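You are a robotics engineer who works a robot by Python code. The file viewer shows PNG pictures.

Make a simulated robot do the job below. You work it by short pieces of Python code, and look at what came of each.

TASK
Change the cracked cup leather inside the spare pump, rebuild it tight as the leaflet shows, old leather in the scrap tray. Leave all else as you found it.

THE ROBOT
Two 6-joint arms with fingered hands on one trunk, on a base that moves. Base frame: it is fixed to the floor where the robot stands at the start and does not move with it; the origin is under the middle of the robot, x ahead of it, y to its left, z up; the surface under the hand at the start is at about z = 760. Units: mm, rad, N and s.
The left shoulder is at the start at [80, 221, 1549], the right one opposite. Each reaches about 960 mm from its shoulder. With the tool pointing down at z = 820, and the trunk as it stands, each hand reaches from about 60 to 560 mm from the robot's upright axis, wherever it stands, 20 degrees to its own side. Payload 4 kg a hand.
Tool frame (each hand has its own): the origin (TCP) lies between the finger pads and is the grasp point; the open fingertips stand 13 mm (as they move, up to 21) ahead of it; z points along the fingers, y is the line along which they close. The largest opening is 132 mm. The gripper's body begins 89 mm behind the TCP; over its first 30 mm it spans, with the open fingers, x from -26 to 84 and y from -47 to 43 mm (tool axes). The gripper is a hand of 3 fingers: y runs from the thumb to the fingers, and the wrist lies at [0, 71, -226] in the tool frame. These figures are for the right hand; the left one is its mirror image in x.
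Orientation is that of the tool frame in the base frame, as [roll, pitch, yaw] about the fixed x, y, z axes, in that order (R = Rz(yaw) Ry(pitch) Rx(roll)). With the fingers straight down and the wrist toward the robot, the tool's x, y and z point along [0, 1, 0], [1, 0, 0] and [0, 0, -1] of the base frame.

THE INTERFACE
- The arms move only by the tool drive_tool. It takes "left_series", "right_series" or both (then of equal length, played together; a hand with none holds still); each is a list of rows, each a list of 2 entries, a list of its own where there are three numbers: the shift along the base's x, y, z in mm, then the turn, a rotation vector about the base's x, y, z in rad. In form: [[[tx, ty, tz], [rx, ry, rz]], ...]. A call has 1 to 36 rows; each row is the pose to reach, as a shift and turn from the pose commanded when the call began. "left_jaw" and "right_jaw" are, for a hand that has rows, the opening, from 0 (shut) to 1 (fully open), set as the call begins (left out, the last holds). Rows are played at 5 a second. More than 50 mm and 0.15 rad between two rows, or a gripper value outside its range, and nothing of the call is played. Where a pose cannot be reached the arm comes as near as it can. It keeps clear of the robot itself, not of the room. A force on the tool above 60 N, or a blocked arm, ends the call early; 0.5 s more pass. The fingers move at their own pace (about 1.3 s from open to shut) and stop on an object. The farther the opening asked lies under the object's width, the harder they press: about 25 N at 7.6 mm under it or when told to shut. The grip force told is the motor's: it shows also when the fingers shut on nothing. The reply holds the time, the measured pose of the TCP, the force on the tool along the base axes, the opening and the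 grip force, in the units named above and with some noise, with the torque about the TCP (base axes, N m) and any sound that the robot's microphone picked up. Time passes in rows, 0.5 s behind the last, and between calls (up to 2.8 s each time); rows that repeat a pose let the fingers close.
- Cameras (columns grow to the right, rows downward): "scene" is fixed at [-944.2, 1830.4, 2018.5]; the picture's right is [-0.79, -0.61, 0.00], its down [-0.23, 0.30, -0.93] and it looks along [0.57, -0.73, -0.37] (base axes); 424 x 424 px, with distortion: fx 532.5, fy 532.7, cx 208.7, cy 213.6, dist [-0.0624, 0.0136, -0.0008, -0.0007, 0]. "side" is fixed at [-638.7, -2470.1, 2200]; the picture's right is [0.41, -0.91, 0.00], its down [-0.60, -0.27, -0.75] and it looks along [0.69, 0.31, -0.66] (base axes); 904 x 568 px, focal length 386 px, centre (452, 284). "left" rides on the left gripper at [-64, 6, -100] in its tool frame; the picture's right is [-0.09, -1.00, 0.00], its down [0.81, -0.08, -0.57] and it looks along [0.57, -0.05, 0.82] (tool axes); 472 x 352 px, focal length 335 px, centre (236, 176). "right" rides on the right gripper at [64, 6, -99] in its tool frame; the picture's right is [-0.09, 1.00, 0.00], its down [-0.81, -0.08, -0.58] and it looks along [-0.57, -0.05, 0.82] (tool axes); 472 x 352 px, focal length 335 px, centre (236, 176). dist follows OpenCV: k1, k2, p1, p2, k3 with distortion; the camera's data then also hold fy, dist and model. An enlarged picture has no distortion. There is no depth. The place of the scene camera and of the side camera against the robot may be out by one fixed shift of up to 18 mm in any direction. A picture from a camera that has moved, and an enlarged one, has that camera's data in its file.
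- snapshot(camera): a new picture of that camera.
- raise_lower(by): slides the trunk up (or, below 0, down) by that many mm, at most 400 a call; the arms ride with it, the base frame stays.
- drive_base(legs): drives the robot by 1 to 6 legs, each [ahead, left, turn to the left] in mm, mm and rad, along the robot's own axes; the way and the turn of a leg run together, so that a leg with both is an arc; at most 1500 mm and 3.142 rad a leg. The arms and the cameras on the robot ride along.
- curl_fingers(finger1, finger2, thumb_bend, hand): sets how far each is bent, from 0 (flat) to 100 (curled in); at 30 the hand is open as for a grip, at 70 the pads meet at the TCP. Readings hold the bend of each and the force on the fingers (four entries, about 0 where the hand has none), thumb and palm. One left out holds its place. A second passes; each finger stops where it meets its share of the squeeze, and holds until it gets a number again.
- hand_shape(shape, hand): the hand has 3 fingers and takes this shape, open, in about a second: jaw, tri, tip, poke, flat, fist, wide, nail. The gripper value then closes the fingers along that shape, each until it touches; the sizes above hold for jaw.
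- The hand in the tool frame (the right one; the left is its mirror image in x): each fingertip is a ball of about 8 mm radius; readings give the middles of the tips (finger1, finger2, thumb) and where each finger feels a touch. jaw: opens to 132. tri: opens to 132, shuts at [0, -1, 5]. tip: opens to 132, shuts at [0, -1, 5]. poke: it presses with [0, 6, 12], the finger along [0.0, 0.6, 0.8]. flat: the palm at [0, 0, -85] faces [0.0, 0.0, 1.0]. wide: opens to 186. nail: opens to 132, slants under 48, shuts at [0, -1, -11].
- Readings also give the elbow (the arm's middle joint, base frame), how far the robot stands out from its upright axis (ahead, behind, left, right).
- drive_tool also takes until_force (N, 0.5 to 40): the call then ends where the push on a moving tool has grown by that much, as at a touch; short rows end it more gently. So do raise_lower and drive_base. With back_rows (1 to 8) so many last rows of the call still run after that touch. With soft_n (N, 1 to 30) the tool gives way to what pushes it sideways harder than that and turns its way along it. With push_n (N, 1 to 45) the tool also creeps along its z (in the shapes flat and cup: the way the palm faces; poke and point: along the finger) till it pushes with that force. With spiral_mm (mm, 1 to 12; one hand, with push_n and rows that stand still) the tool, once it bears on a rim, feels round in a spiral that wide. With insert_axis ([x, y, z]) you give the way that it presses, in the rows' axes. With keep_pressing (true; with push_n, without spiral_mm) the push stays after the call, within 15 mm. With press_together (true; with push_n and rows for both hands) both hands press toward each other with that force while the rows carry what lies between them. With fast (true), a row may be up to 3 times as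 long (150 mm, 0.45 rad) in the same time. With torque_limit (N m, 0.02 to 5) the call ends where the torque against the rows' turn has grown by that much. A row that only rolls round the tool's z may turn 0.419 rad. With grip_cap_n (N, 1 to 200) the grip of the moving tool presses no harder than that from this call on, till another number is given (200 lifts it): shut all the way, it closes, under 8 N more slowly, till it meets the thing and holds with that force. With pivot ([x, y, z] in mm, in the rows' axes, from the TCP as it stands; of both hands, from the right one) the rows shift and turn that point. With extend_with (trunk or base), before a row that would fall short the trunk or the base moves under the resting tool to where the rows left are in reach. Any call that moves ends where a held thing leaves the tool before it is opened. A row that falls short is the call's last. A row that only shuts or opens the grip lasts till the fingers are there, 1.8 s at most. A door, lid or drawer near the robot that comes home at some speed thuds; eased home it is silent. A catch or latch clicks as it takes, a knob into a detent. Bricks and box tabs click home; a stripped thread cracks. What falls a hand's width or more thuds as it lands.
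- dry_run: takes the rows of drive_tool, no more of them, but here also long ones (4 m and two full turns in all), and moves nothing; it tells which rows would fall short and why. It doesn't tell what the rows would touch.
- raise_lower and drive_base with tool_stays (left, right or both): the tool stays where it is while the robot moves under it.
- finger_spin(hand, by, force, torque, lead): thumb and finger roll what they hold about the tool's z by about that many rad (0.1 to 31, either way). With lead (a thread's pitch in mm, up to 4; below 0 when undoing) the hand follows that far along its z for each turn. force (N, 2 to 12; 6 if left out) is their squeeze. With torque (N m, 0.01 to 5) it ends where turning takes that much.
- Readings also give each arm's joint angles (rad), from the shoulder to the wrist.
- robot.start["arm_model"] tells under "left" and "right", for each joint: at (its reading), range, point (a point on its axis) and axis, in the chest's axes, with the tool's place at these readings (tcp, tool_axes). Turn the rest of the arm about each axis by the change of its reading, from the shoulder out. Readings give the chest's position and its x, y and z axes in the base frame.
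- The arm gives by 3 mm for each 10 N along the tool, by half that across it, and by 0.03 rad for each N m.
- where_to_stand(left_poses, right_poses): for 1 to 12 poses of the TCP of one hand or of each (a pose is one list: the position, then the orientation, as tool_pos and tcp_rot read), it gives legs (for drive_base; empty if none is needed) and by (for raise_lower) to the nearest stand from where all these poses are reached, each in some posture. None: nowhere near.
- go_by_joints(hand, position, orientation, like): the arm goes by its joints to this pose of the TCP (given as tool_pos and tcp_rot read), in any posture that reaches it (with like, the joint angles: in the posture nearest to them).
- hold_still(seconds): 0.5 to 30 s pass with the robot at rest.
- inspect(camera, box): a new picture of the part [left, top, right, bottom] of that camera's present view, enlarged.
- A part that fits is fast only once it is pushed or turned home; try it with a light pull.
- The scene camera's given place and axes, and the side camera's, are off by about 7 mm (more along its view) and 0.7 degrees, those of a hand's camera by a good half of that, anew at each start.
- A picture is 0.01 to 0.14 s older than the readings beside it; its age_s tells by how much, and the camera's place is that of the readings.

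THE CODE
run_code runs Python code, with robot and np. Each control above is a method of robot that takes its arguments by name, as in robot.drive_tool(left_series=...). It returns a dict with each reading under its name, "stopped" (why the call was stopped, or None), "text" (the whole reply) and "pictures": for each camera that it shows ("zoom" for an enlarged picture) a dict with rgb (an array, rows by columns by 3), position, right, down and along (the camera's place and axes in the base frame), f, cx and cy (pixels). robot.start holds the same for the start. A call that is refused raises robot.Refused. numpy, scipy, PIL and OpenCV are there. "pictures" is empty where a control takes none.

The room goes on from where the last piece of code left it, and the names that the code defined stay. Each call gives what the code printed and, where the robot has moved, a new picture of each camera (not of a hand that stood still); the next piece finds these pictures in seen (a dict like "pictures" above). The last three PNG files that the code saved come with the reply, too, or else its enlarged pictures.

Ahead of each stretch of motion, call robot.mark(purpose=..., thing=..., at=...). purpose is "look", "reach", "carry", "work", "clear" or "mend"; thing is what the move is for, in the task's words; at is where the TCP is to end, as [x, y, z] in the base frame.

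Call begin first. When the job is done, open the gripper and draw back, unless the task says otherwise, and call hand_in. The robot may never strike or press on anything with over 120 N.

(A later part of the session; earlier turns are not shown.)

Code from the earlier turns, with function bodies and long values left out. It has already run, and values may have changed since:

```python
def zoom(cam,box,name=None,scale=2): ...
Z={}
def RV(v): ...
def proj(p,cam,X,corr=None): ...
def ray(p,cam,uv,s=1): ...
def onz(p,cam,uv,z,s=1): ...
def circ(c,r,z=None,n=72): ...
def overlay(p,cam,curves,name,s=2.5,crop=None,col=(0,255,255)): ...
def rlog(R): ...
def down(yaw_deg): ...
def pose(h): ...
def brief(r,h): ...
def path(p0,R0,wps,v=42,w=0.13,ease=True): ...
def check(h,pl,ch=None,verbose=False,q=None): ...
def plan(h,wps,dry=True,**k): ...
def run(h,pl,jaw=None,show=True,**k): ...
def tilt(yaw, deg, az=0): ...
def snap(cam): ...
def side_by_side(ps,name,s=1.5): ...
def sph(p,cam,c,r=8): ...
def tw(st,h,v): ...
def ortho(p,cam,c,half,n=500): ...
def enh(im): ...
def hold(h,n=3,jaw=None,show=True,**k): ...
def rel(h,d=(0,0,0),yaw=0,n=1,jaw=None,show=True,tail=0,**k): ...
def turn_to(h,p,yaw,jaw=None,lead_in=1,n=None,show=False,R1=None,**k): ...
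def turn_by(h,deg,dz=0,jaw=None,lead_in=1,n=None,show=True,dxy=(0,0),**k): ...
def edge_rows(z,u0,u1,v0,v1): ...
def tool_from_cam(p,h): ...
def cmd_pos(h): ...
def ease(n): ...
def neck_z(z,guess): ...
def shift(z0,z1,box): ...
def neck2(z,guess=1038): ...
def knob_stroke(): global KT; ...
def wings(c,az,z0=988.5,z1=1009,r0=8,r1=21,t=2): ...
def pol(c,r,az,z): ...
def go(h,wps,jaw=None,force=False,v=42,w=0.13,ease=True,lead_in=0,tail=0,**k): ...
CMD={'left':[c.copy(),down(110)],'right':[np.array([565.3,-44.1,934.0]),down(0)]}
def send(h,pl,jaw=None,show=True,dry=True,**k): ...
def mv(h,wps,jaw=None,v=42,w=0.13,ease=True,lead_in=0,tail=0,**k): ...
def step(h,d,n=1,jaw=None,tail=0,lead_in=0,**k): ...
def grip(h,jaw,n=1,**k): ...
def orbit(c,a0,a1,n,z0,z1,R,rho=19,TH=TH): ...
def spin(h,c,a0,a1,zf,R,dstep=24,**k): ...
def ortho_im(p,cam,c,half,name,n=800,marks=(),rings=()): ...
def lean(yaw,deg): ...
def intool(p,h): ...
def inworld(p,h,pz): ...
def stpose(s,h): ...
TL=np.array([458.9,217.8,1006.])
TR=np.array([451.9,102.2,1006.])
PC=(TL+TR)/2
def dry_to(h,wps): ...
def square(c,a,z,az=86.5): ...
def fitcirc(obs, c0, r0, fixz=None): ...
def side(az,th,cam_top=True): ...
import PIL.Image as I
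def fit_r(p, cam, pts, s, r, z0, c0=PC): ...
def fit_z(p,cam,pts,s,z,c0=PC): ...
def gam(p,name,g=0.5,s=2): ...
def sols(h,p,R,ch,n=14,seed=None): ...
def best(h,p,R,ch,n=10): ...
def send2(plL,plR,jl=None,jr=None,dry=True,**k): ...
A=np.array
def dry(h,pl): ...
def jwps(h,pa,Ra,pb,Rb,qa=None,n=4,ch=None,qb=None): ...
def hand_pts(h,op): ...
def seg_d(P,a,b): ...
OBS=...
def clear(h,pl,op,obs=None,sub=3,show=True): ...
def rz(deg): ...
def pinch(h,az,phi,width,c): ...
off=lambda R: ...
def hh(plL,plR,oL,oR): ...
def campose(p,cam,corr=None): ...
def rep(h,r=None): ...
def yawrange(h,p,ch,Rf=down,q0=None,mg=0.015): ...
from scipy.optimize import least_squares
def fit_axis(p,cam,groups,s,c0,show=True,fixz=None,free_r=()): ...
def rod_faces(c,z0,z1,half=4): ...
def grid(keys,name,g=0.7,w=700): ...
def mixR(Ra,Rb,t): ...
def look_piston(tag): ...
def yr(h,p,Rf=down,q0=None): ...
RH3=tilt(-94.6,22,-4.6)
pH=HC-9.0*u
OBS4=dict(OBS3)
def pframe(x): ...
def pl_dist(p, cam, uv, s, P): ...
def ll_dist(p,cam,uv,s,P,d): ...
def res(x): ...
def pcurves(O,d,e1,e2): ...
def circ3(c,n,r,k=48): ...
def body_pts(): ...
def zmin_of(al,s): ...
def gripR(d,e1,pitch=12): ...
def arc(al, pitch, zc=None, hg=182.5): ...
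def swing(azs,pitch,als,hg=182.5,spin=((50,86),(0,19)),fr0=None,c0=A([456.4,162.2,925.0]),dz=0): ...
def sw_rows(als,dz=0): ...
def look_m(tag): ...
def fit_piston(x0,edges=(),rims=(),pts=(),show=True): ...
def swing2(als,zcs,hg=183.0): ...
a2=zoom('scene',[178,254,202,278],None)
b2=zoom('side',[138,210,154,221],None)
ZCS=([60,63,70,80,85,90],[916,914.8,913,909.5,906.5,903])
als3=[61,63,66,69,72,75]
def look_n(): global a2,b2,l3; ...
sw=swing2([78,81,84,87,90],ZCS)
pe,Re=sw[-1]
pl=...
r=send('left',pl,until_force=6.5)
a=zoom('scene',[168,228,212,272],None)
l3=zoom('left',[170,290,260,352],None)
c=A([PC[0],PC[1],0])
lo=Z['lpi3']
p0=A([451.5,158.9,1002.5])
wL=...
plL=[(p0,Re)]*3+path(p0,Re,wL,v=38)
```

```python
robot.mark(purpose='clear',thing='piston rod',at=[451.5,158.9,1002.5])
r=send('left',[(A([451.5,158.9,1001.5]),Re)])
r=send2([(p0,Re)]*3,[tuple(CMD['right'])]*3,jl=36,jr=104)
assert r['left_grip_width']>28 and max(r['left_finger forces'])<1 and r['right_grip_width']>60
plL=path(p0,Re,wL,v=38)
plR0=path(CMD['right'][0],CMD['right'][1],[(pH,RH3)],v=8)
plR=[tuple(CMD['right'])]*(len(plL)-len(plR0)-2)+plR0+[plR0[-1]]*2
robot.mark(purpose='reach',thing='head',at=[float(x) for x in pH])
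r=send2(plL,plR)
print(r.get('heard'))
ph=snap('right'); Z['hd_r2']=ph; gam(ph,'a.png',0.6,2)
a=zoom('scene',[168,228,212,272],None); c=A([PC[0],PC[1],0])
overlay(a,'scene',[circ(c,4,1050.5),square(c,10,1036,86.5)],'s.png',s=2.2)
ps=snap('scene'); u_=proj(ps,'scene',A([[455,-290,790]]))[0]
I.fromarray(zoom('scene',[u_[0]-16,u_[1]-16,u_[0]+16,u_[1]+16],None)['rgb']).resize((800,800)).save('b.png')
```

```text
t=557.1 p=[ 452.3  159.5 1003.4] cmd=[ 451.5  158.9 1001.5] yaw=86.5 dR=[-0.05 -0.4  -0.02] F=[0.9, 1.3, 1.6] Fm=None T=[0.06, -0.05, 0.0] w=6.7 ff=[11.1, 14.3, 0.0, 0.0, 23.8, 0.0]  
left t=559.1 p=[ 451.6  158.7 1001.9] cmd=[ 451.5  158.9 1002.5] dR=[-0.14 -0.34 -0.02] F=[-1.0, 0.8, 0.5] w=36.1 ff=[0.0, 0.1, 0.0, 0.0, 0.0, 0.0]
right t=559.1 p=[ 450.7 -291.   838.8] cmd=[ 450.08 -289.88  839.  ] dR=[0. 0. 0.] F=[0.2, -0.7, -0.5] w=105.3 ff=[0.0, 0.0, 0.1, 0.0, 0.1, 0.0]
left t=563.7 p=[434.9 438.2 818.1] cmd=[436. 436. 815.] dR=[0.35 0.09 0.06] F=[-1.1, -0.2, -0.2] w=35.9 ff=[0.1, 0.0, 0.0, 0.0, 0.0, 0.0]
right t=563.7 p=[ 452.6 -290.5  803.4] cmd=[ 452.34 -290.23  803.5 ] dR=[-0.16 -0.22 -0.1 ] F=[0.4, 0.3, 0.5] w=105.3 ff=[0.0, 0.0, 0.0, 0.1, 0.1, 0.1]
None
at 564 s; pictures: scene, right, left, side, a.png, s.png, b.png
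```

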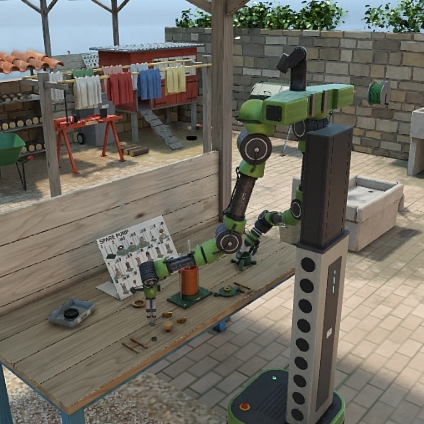

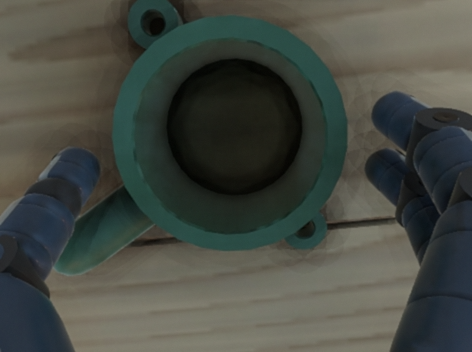

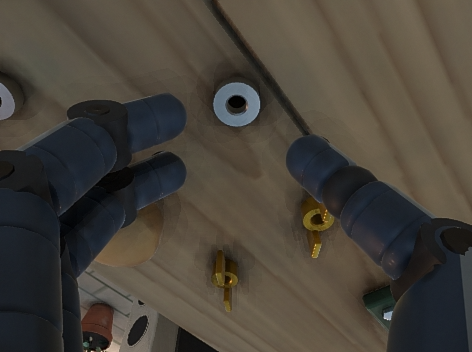

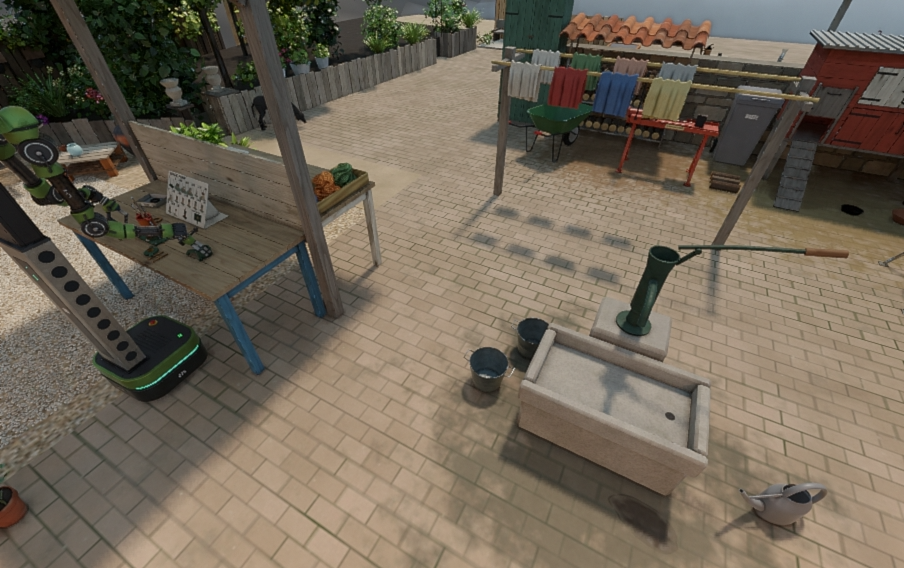

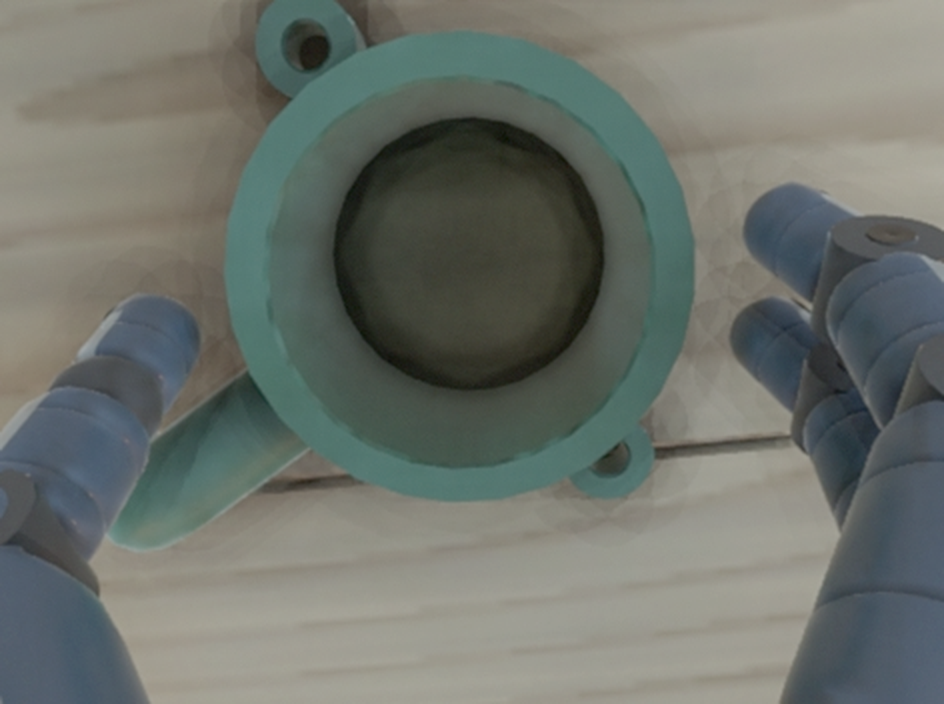

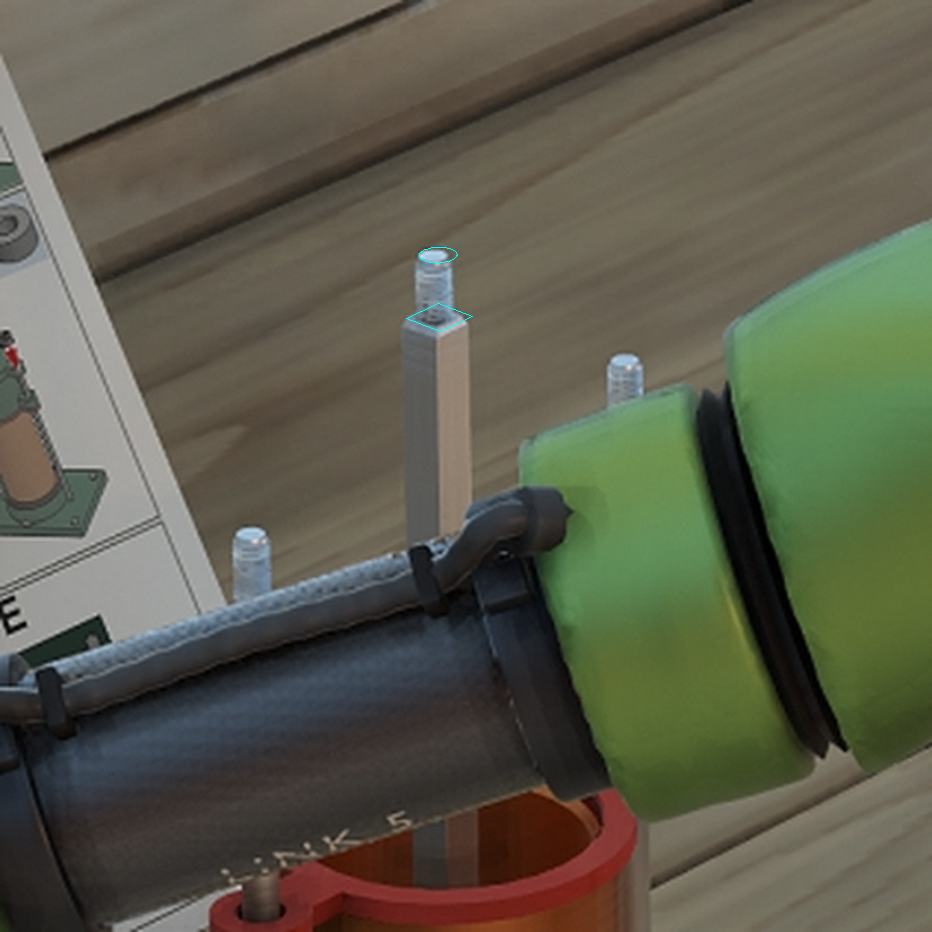

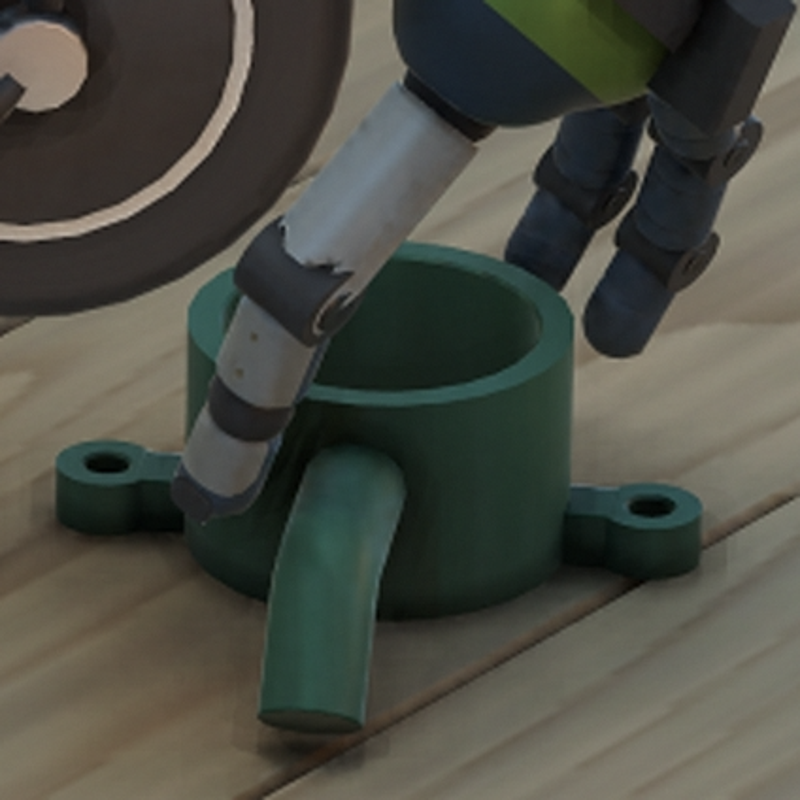

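```python
G=[([(227,265),(245,165),(330,70),(465,31),(590,70),(670,165),(694,265),(660,390),(580,470),(465,500),(350,475),(265,395)],40.4,0),
   ([(335,255),(370,165),(470,118),(570,165),(604,255),(565,348),(470,389),(375,345)],33.2,52)]
c,n=fit_axis(ph,'right',G,2,A([460,-290,811]),fixz=(811.3,1))
e1_=onz(ph,'right',(305,44),768.5,2); e2_=onz(ph,'right',(612,459),768.5,2)
print(e1_,e2_,(e1_+e2_)/2,np.linalg.norm(e1_-e2_),np.degrees(np.arctan2(e1_[1]-e2_[1],e1_[0]-e2_[0])))
P,Rr=pose('right'); print('head top centre in tool',Rr.T@(c-P), c-P)
dth=86.5-26.9; RH4=rz(dth)@RH3; offH=rz(dth)@(c-P)
tH=A([PC[0],PC[1],0])-offH; tH[2]=1006+7+(P[2]-759.3); print(tH)
tc=tH+A([1.0,0.5,1.5])
wH=[(pH+A([0,0,30]),RH3),(A([478,-170,965]),rz(dth*0.35)@RH3),(A([476,10,1095]),rz(dth*0.8)@RH3),(A([456,115,1118]),RH4),(A([tc[0],tc[1]-2,1108]),RH4),(A([tc[0],tc[1],1085]),RH4),(tc,RH4)]
plH=path(pH,RH3,wH,v=30); print(len(plH),dry('right',plH)); check('right',plH)
for p_,R_ in plH:
    cc=p_+R_@RH3.T@(c-P); print(np.round(p_),'bottom',round(cc[2]-52-2),'to rod',round(np.linalg.norm(cc[:2]-A(PC[:2]))),'to TR',round(np.linalg.norm(cc[:2]-A(TR[:2]))))
clear('right',plH+[(tc-A([0,0,97]),RH4)],82,{k:OBS[k] for k in ('TL','TR','rod')})
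```

```text
c [ 459.73 -289.71  810.34] n [0.01 0.01 1.  ] tilt 0.6 rms 0.34 []
[ 512.03 -262.94  768.5 ] [ 405.87 -317.15  768.5 ] [ 458.95 -290.05  768.5 ] 119.20195689265886 27.05240878236926
head top centre in tool [ 9.15 -1.36 -3.76] [7.13 0.79 6.94]
[ 452.48  153.44 1057.1 ]
24 ok
rows 24 worst margin 0.078 end q [-0.6   0.25  1.63  0.8  -1.75  1.28]
[ 452. -290.  811.] bottom 764 to rod 449 to TR 392
[ 452. -290.  833.] bottom 785 to rod 449 to TR 392
[ 454. -284.  860.] bottom 813 to rod 442 to TR 385
[ 459. -267.  884.] bottom 837 to rod 426 to TR 368
[ 465. -247.  904.] bottom 857 to rod 405 to TR 348
[ 470. -225.  922.] bottom 875 to rod 383 to TR 326
[ 475. -202.  939.] bottom 892 to rod 360 to TR 303
[ 478. -180.  957.] bottom 910 to rod 338 to TR 280
[ 478. -158.  976.] bottom 929 to rod 316 to TR 259
[ 478. -136.  995.] bottom 948 to rod 294 to TR 237
[ 478. -115. 1015.] bottom 968 to rod 272 to TR 215
[ 478.  -92. 1033.] bottom 986 to rod 249 to TR 193
[ 477.  -70. 1051.] bottom 1004 to rod 226 to TR 170
[ 477.  -46. 1068.] bottom 1021 to rod 202 to TR 146
[ 477.  -21. 1082.] bottom 1035 to rod 177 to TR 121
[ 476.    6. 1094.] bottom 1047 to rod 150 to TR 95
[ 473.   33. 1103.] bottom 1056 to rod 123 to TR 68
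[ 467.   61. 1110.] bottom 1063 to rod 94 to TR 40
[ 460.   88. 1116.] bottom 1069 to rod 66 to TR 14
[ 456.  117. 1118.] bottom 1071 to rod 37 to TR 22
[ 454.  145. 1113.] bottom 1066 to rod 8 to TR 50
[ 453.  154. 1088.] bottom 1041 to rod 1 to TR 58
[ 453.  154. 1066.] bottom 1019 to rod 1 to TR 58
[ 453.  154. 1059.] bottom 1012 to rod 1 to TR 58
{'TL': (42.6, 24), 'TR': (6.8, 24), 'rod': (6.3, 24)} zmin 791.0
at 564 s; pictures: scene, side
```

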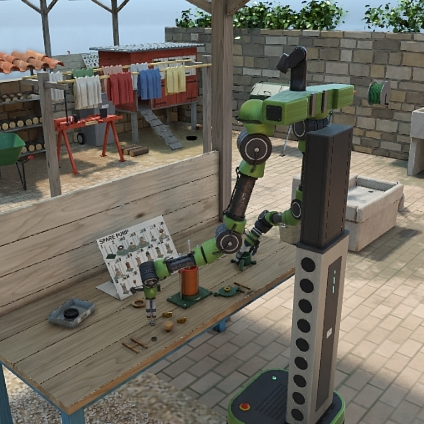

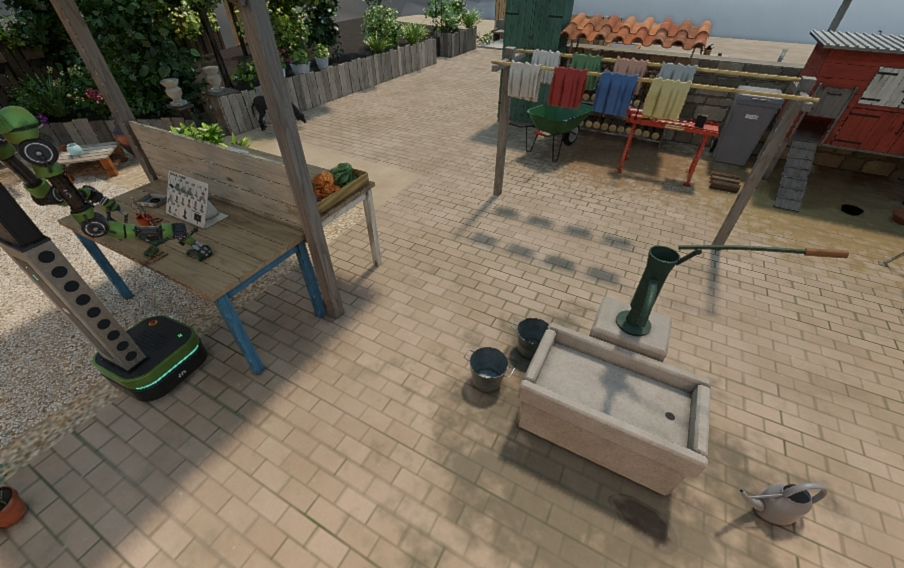

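```python
r=send('right',[(pH,RH3)]*5,jaw=0,grip_cap_n=25)
print(r['right_fingertips'],r['right_touch'])
ff=r['right_finger forces']
if ff[4]<18:
    r=send('right',[(pH,RH3)]*2); ff=r['right_finger forces']
assert ff[4]>18 and min(ff[0],ff[1])>6
Z['hd_g']=snap('right')
robot.mark(purpose='carry',thing='head',at=[float(x) for x in tc])
r=send('right',plH+[plH[-1]])
print(r['right_fingertips'],r['right_touch'],r.get('heard'))
ph=snap('right'); Z['hd_h1']=ph
cP=A([PC[0],PC[1],0]); cL=A([TL[0],TL[1],0]); cR=A([TR[0],TR[1],0])
overlay(ph,'right',[circ(cP,40.4,1064),circ(cP,33.2,1012),circ(cL,5,1024),circ(cR,5,1024),circ(cL,4,1006),circ(cR,4,1006),circ(cP,33.7,917),circ(cP,4,1050.5)],'a.png',s=3)
a=zoom('scene',[170,226,210,266],None); Z['hd_h1s']=a
b=zoom('side',[126,196,156,216],None); Z['hd_h1d']=b
cur=[circ(cP,40.4,1064),circ(cP,40.4,1012),circ(cL,5,1024),circ(cR,5,1024),circ(cL,11.5,1012),circ(cR,11.5,1012)]
overlay(a,'scene',cur,'s.png',s=2.5); overlay(b,'side',cur,'b.png',s=1.3)
```

```text
t=566.5 p=[ 452.4 -290.3  803.1] cmd=[ 452.34 -290.23  803.5 ] yaw=-94.5 dR=[-0.31 -0.15  0.13] F=[-0.3, 1.9, -0.8] Fm=[0.01, 0.4, 0.17] T=[-0.1, 0.04, 0.1] w=71.1 ff=[12.4, 12.0, 0.1, 0.1, 24.9, 0.1]  
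[[11.7, 46.3, 4.5], [-12.3, 42.2, 4.8], [0.3, -44.8, 3.6]] [[9.5, 41.1, 4.3], [-10.0, 37.3, 5.7], [0.9, -39.2, 4.3]]
t=572.5 p=[ 455.5  152.8 1058.1] cmd=[ 453.48  153.94 1058.6 ] yaw=-35.1 dR=[-0.11  0.04 -0.07] F=[0.2, -0.8, -8.9] Fm=None T=[-0.12, -0.13, 0.0] w=69.6 ff=[12.6, 11.0, 0.0, 0.0, 23.4, 0.0]  
[[11.7, 46.3, 4.5], [-12.3, 40.5, 4.6], [0.1, -44.5, 4.0]] [[10.6, 41.6, 4.9], [-10.4, 35.3, 6.1], [0.5, -37.3, 4.3]] None
at 572 s; pictures: scene, right, side, a.png, s.png, b.png
```

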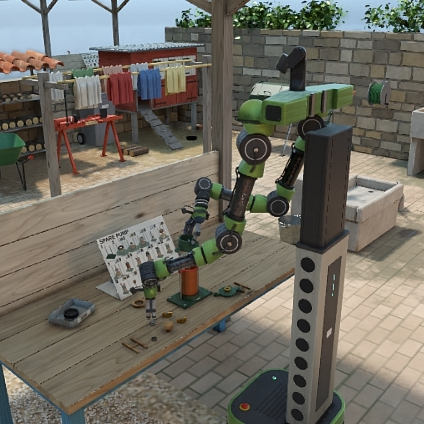

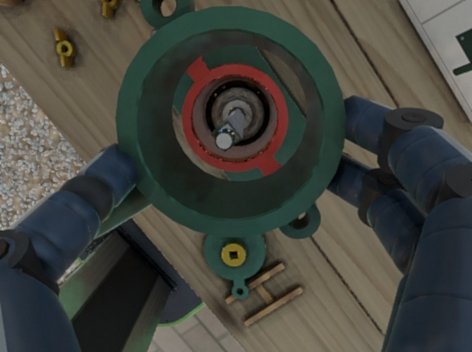

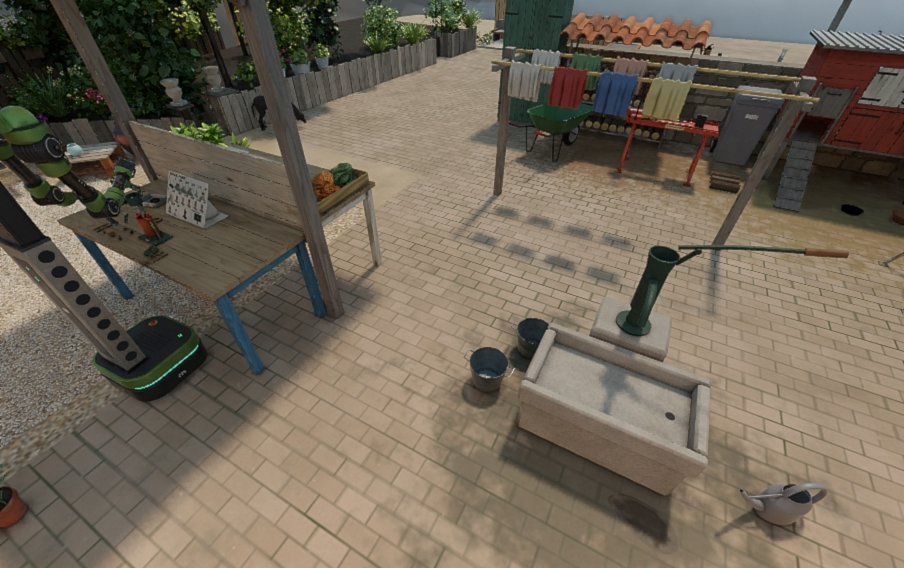

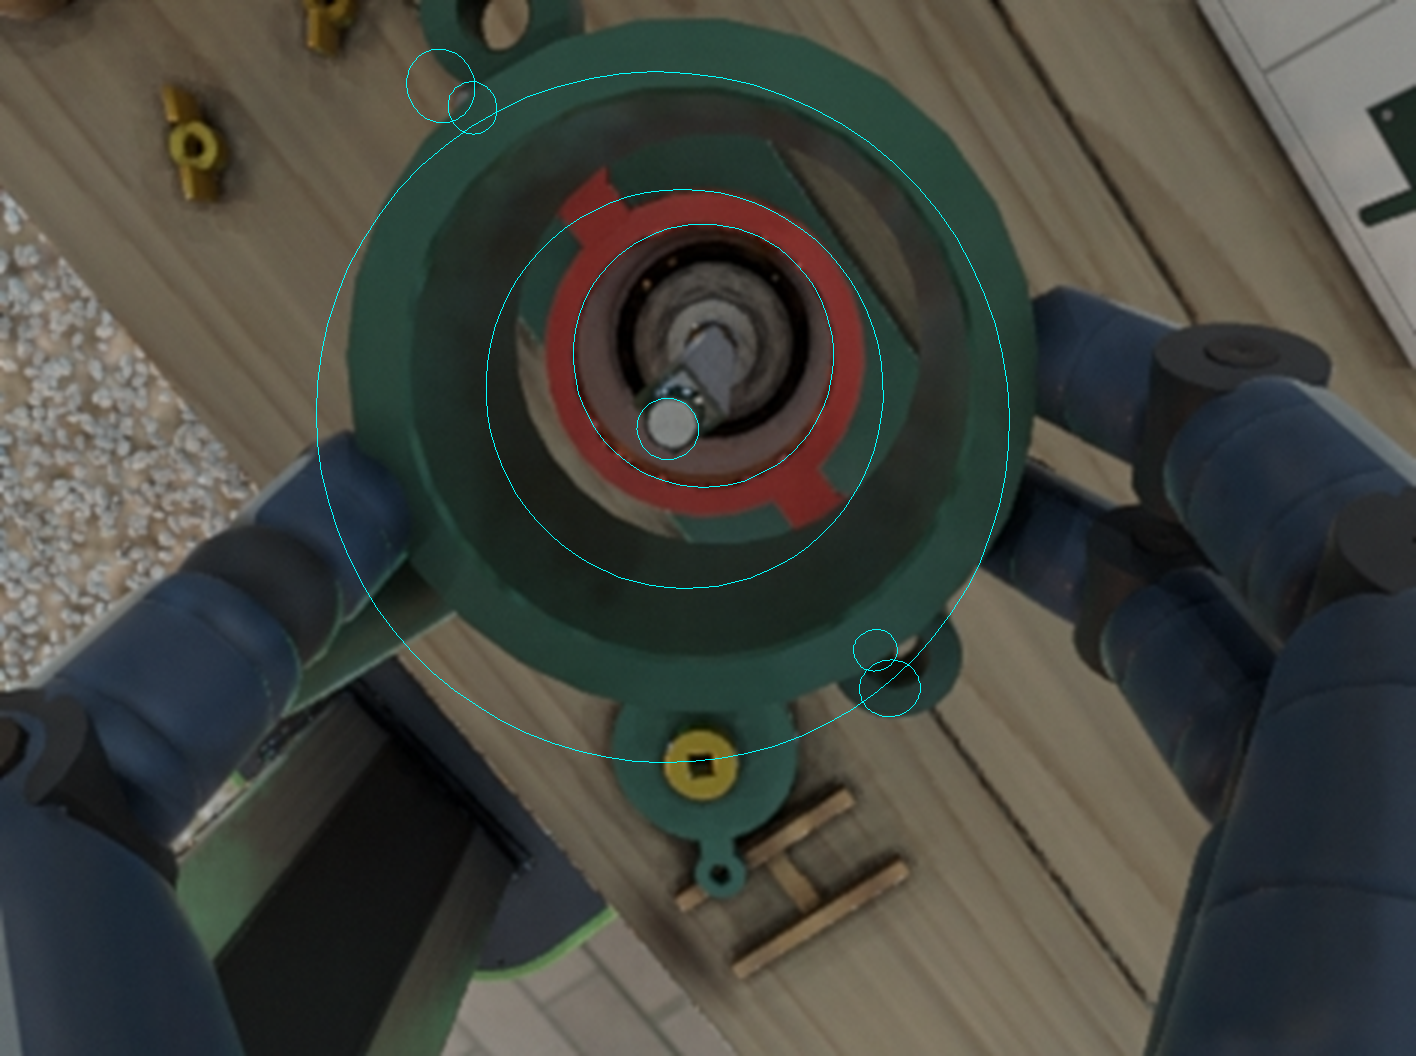

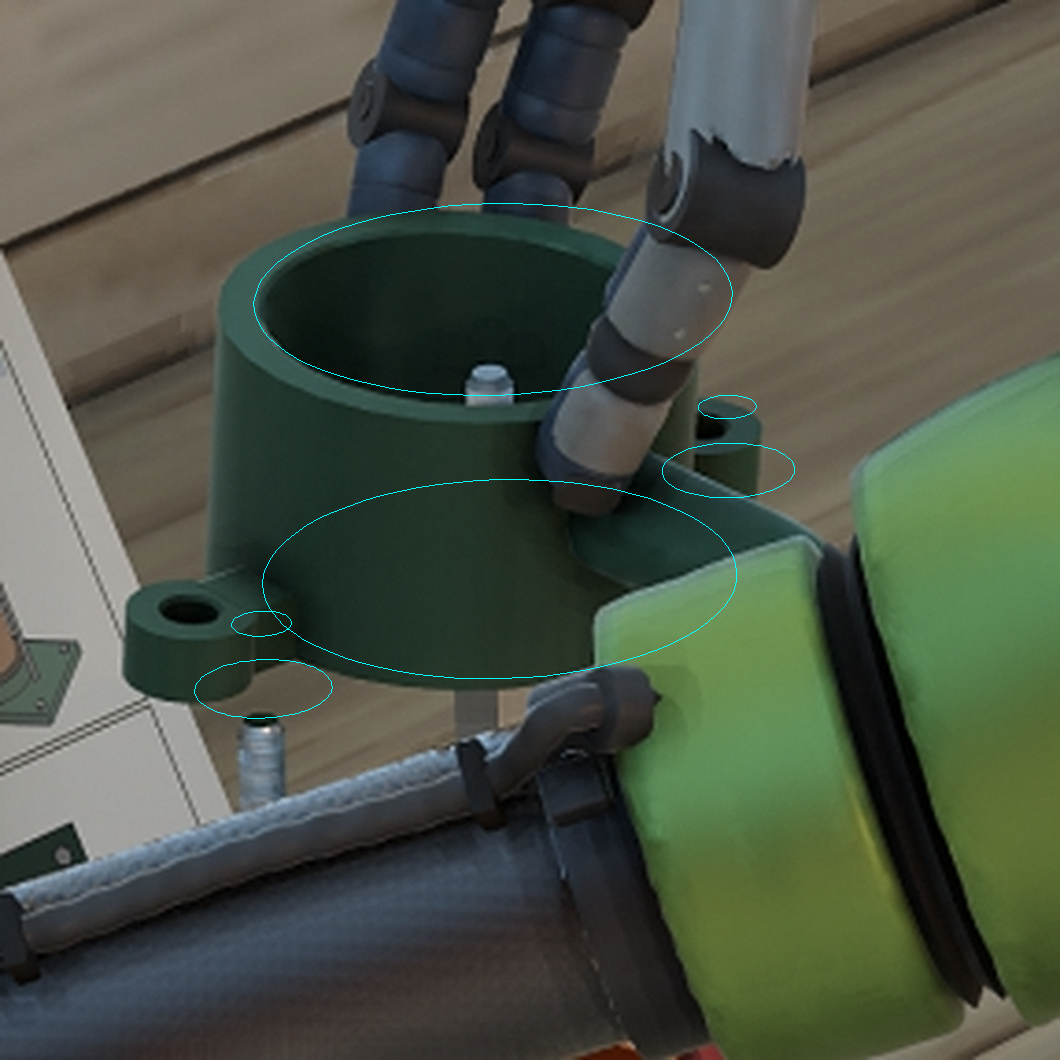

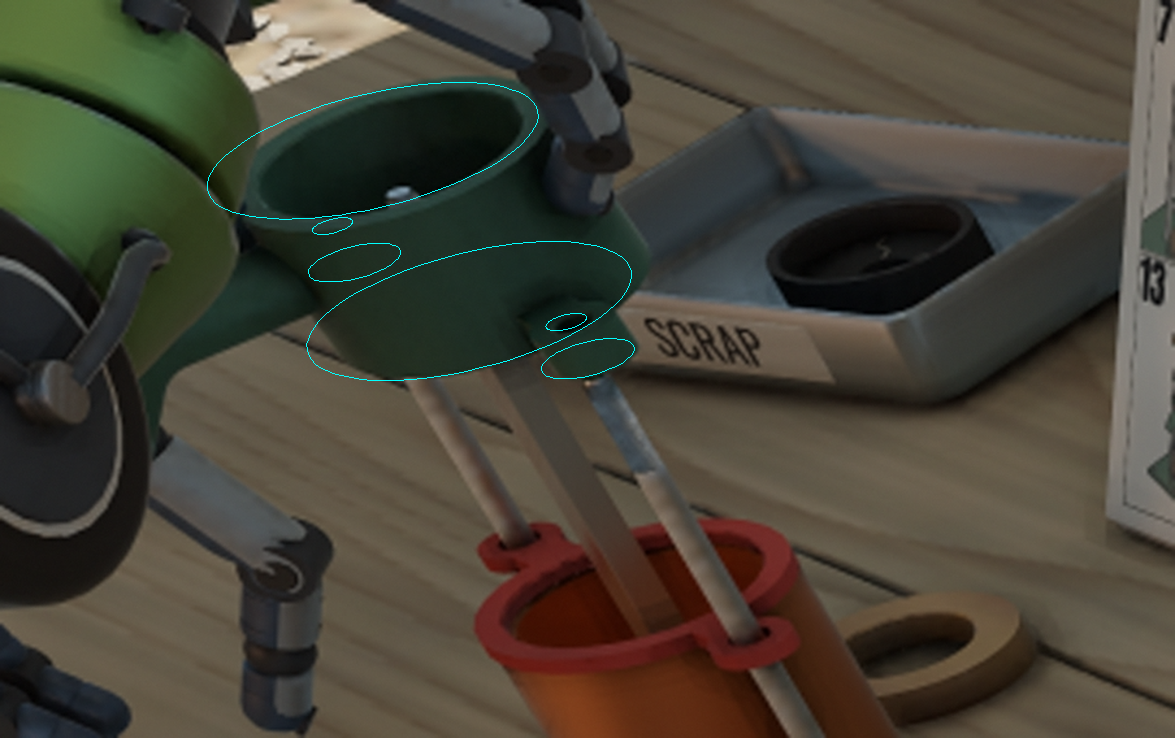

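```python
def hframe(x):
    R_=RV(A([x[3],x[4],0])*np.pi/180)@rz(x[5]); return x[:3],R_   # columns: ear direction (to TL), ..., axis
def fit_body(x0,circles,points,show=True):
    # circles: (p,cam,s,uvs,centre_local,r,w); points: (p,cam,s,uv,local,w)
    cr=[([ray(p,cam,uv,s) for uv in uvs],A(cl,float),r_,w) for p,cam,s,uvs,cl,r_,w in circles]
    pr=[(ray(p,cam,uv,s),A(cl,float),w) for p,cam,s,uv,cl,w in points]
    t=np.linspace(0,2*np.pi,720); U=np.c_[np.cos(t),np.sin(t),0*t]
    def res(x):
        o_,R_=hframe(x); out=[]
        for rays,cl,r_,w in cr:
            C=o_+(cl+r_*U)@R_.T; cc=o_+R_@cl
            for o,dd in rays:
                W=C-o; D=np.linalg.norm(W-np.outer(W@dd,dd),axis=1); tt=(cc-o)@R_[:,2]/(dd@R_[:,2])
                out.append(w*D.min()*np.sign(np.linalg.norm(o+tt*dd-cc)-r_))
        for (o,dd),cl,w in pr:
            W=o_+R_@cl-o; out+=list(w*(W-(W@dd)*dd))
        return A(out)
    s_=least_squares(res,A(x0,float),diff_step=None,x_scale=1.0)
    if show: print('pose',np.round(s_.x,2),'rms',np.sqrt(np.mean(s_.fun**2)).round(2))
    return s_.x
XH=fit_body([460,163,1011,0,0,83],
 [(ph,'right',3,[(348,360),(375,220),(440,115),(560,45),(700,17),(850,55),(950,125),(1015,225),(1037,350),(1010,490),(950,600),(700,703),(600,695),(500,650),(410,555)],(0,0,52),40.6,1),
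  (ph,'right',3,[(412,360),(440,235),(540,125),(690,87),(830,125),(930,215),(972,350),(940,505),(850,610),(700,655),(560,625),(450,510)],(0,0,52),33.4,1),
  (ph,'right',3,[(518,335),(545,235),(620,160),(715,134),(810,158),(885,230),(920,335),(890,440),(815,520),(715,543),(610,510),(545,435)],(0,0,0),33.4,1),
  (a,'scene',2.5,[(220,305),(260,245),(400,211),(560,228),(330,393),(450,421)],(0,0,52),40.6,1),
  (a,'scene',2.5,[(320,665),(450,688)],(0,0,0),40.6,1)],
 [(ph,'right',3,(493,12),(58,0,12),1.5),(ph,'right',3,(898,658),(-58,0,12),1.5),(a,'scene',2.5,(189,608),(58,0,12),1.5),(a,'scene',2.5,(697,428),(-58,0,12),1),(b,'side',1.3,(571,322),(-58,0,12),1)])
oH,RHd=hframe(XH)
print('ear L bottom',oH+RHd@A([58,0,0]),'ear R bottom',oH+RHd@A([-58,0,0]),'axis',RHd[:,2])
print('rod top seen at',onz(ph,'right',(672,423),1050.3,3), 'TL tip',onz(ph,'right',(468,97),1006,3))
def hcurves(o_,R_): return [circ3(o_+R_@A(cl,float),R_[:,2],r_) for cl,r_ in [((0,0,52),40.6),((0,0,0),33.4),((0,0,0),40.6),((58,0,12),5),((-58,0,12),5),((58,0,0),11.5),((-58,0,0),11.5)]]
cur=hcurves(oH,RHd)
overlay(ph,'right',cur,'a.png',s=2.2); overlay(a,'scene',cur,'s.png',s=2); overlay(b,'side',cur,'b.png',s=1.1)
P,Rr=pose('right'); print('in tool',Rr.T@(oH+52*RHd[:,2]-P))
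g0=Z['hd_g']; grid(['hd_g','hd_h1'],'c.png',g=0.6)
```

```text
pose [ 464.58  162.91 1009.87    0.56   -3.64   81.81] rms 0.61
ear L bottom [ 472.8   220.31 1010.95] ear R bottom [ 456.35  105.5  1008.79] axis [-0.06 -0.01  1.  ]
rod top seen at [ 456.32  160.24 1050.3 ] TL tip [ 459.47  219.51 1006.  ]
in tool [11.74 -0.79  0.77]
at 572 s; pictures: s.png, b.png, c.png
```

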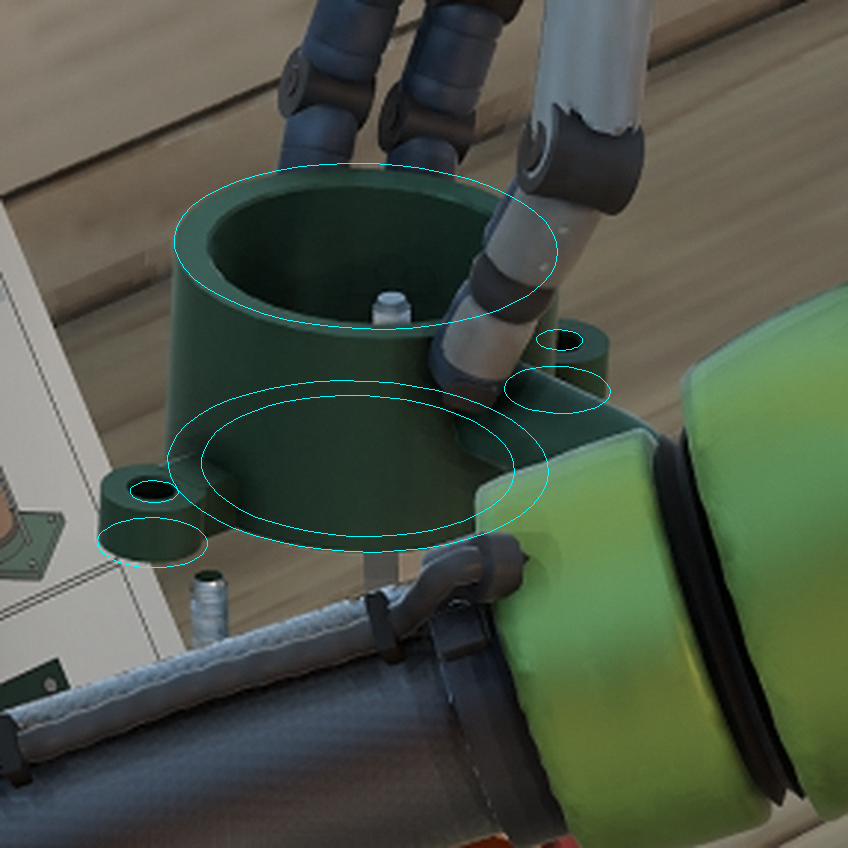

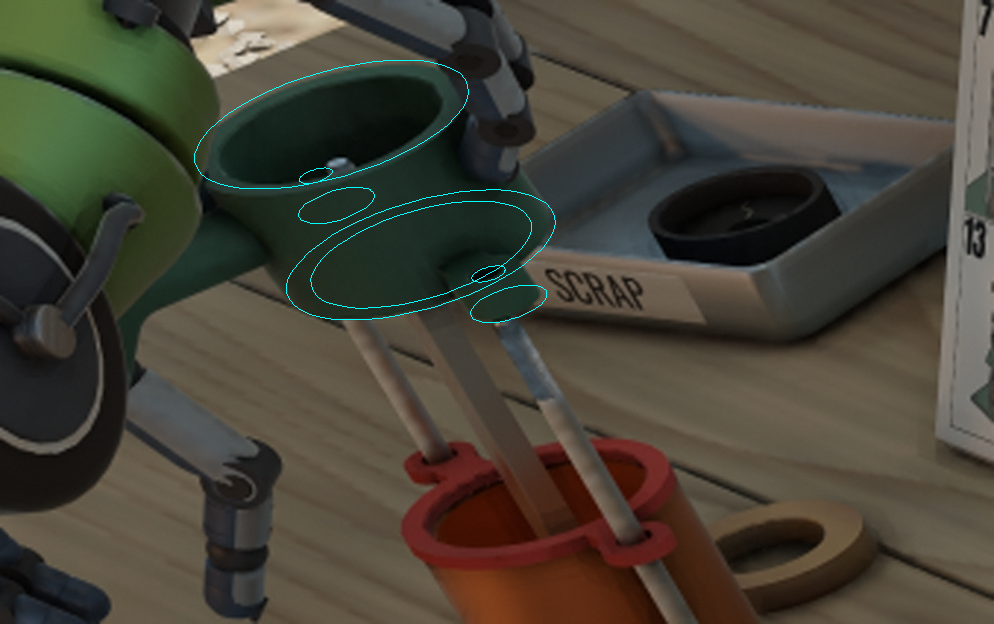

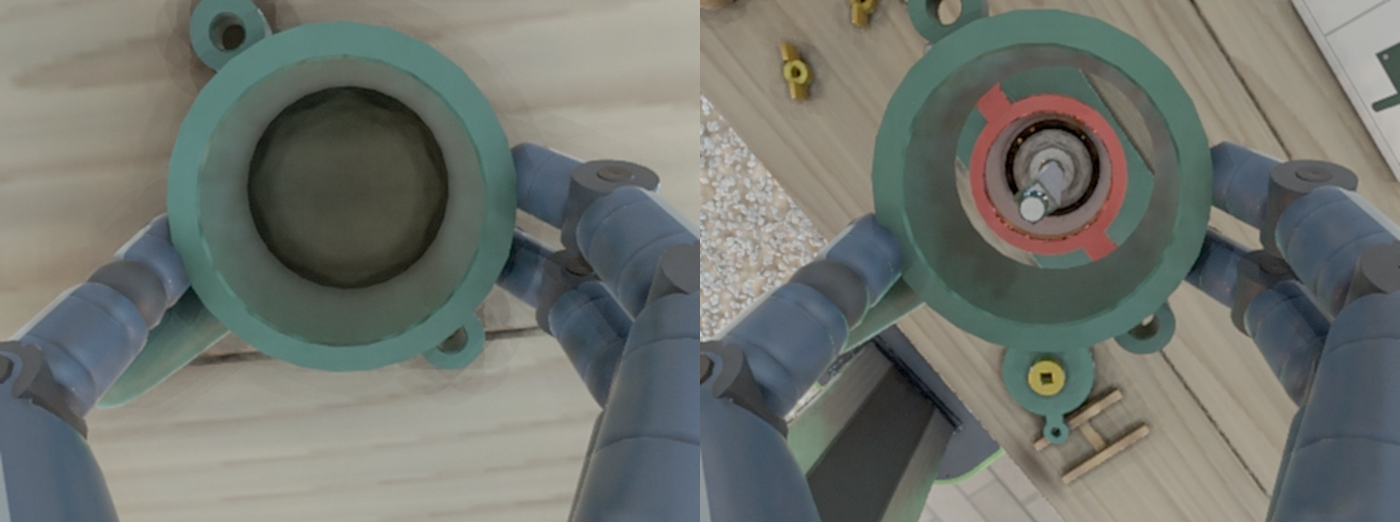

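```python
def correct(h,o_,R_,o_t,R_t,bias=A([0,0.4,0.5])):
    P,Rr=pose(h); D=R_t@R_.T
    return o_t-D@(o_-P)+bias, D@Rr
R_t=RV(A([0,np.radians(0.6),0]))@rz(87.1)
pn,Rn=correct('right',oH,RHd,A([PC[0]-0.8,PC[1]-0.5,1010.0]),R_t)
print(pn,np.degrees(rlog(Rn@CMD['right'][1].T)))
p0,R0=CMD['right']
pl=[(p0+(pn-p0)*f+A([0,0,1.0*np.sin(np.pi*f)]),mixR(R0,Rn,f)) for f in (0.25,0.65,0.92,1.0)]
r=send('right',pl)
print(r['right_fingertips'],r['right_touch'],r.get('heard'))
def look_h(z0):
    global ph,a,b
    ph=snap('right'); a=zoom('scene',[170,226,210,266],None); b=zoom('side',[126,196,156,216],None)
    cur=hcurves(A([PC[0],PC[1],z0]),rz(86.5))
    overlay(ph,'right',cur+[circ(cL,4,1006),circ(cR,4,1006)],'a.png',s=3); overlay(a,'scene',cur,'s.png',s=2.5); overlay(b,'side',cur,'b.png',s=1.3)
look_h(1009.3)
```

```text
[ 450.03  149.75 1059.36] [-0.81  4.25  5.23]
t=573.5 p=[ 451.6  149.7 1060.3] cmd=[ 450.03  149.75 1059.36] yaw=-30.1 dR=[ 0.15 -0.   -0.25] F=[-0.4, 0.6, -8.3] Fm=None T=[-0.1, -0.13, 0.02] w=69.6 ff=[12.8, 11.1, 0.0, 0.0, 23.1, 0.1]  
[[11.7, 46.3, 4.5], [-12.3, 40.5, 4.6], [0.1, -44.5, 4.0]] [[10.3, 40.7, 5.2], [-10.0, 36.2, 5.3], [0.9, -37.6, 3.4]] None
at 573 s; pictures: scene, right, side, a.png, s.png, b.png
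```

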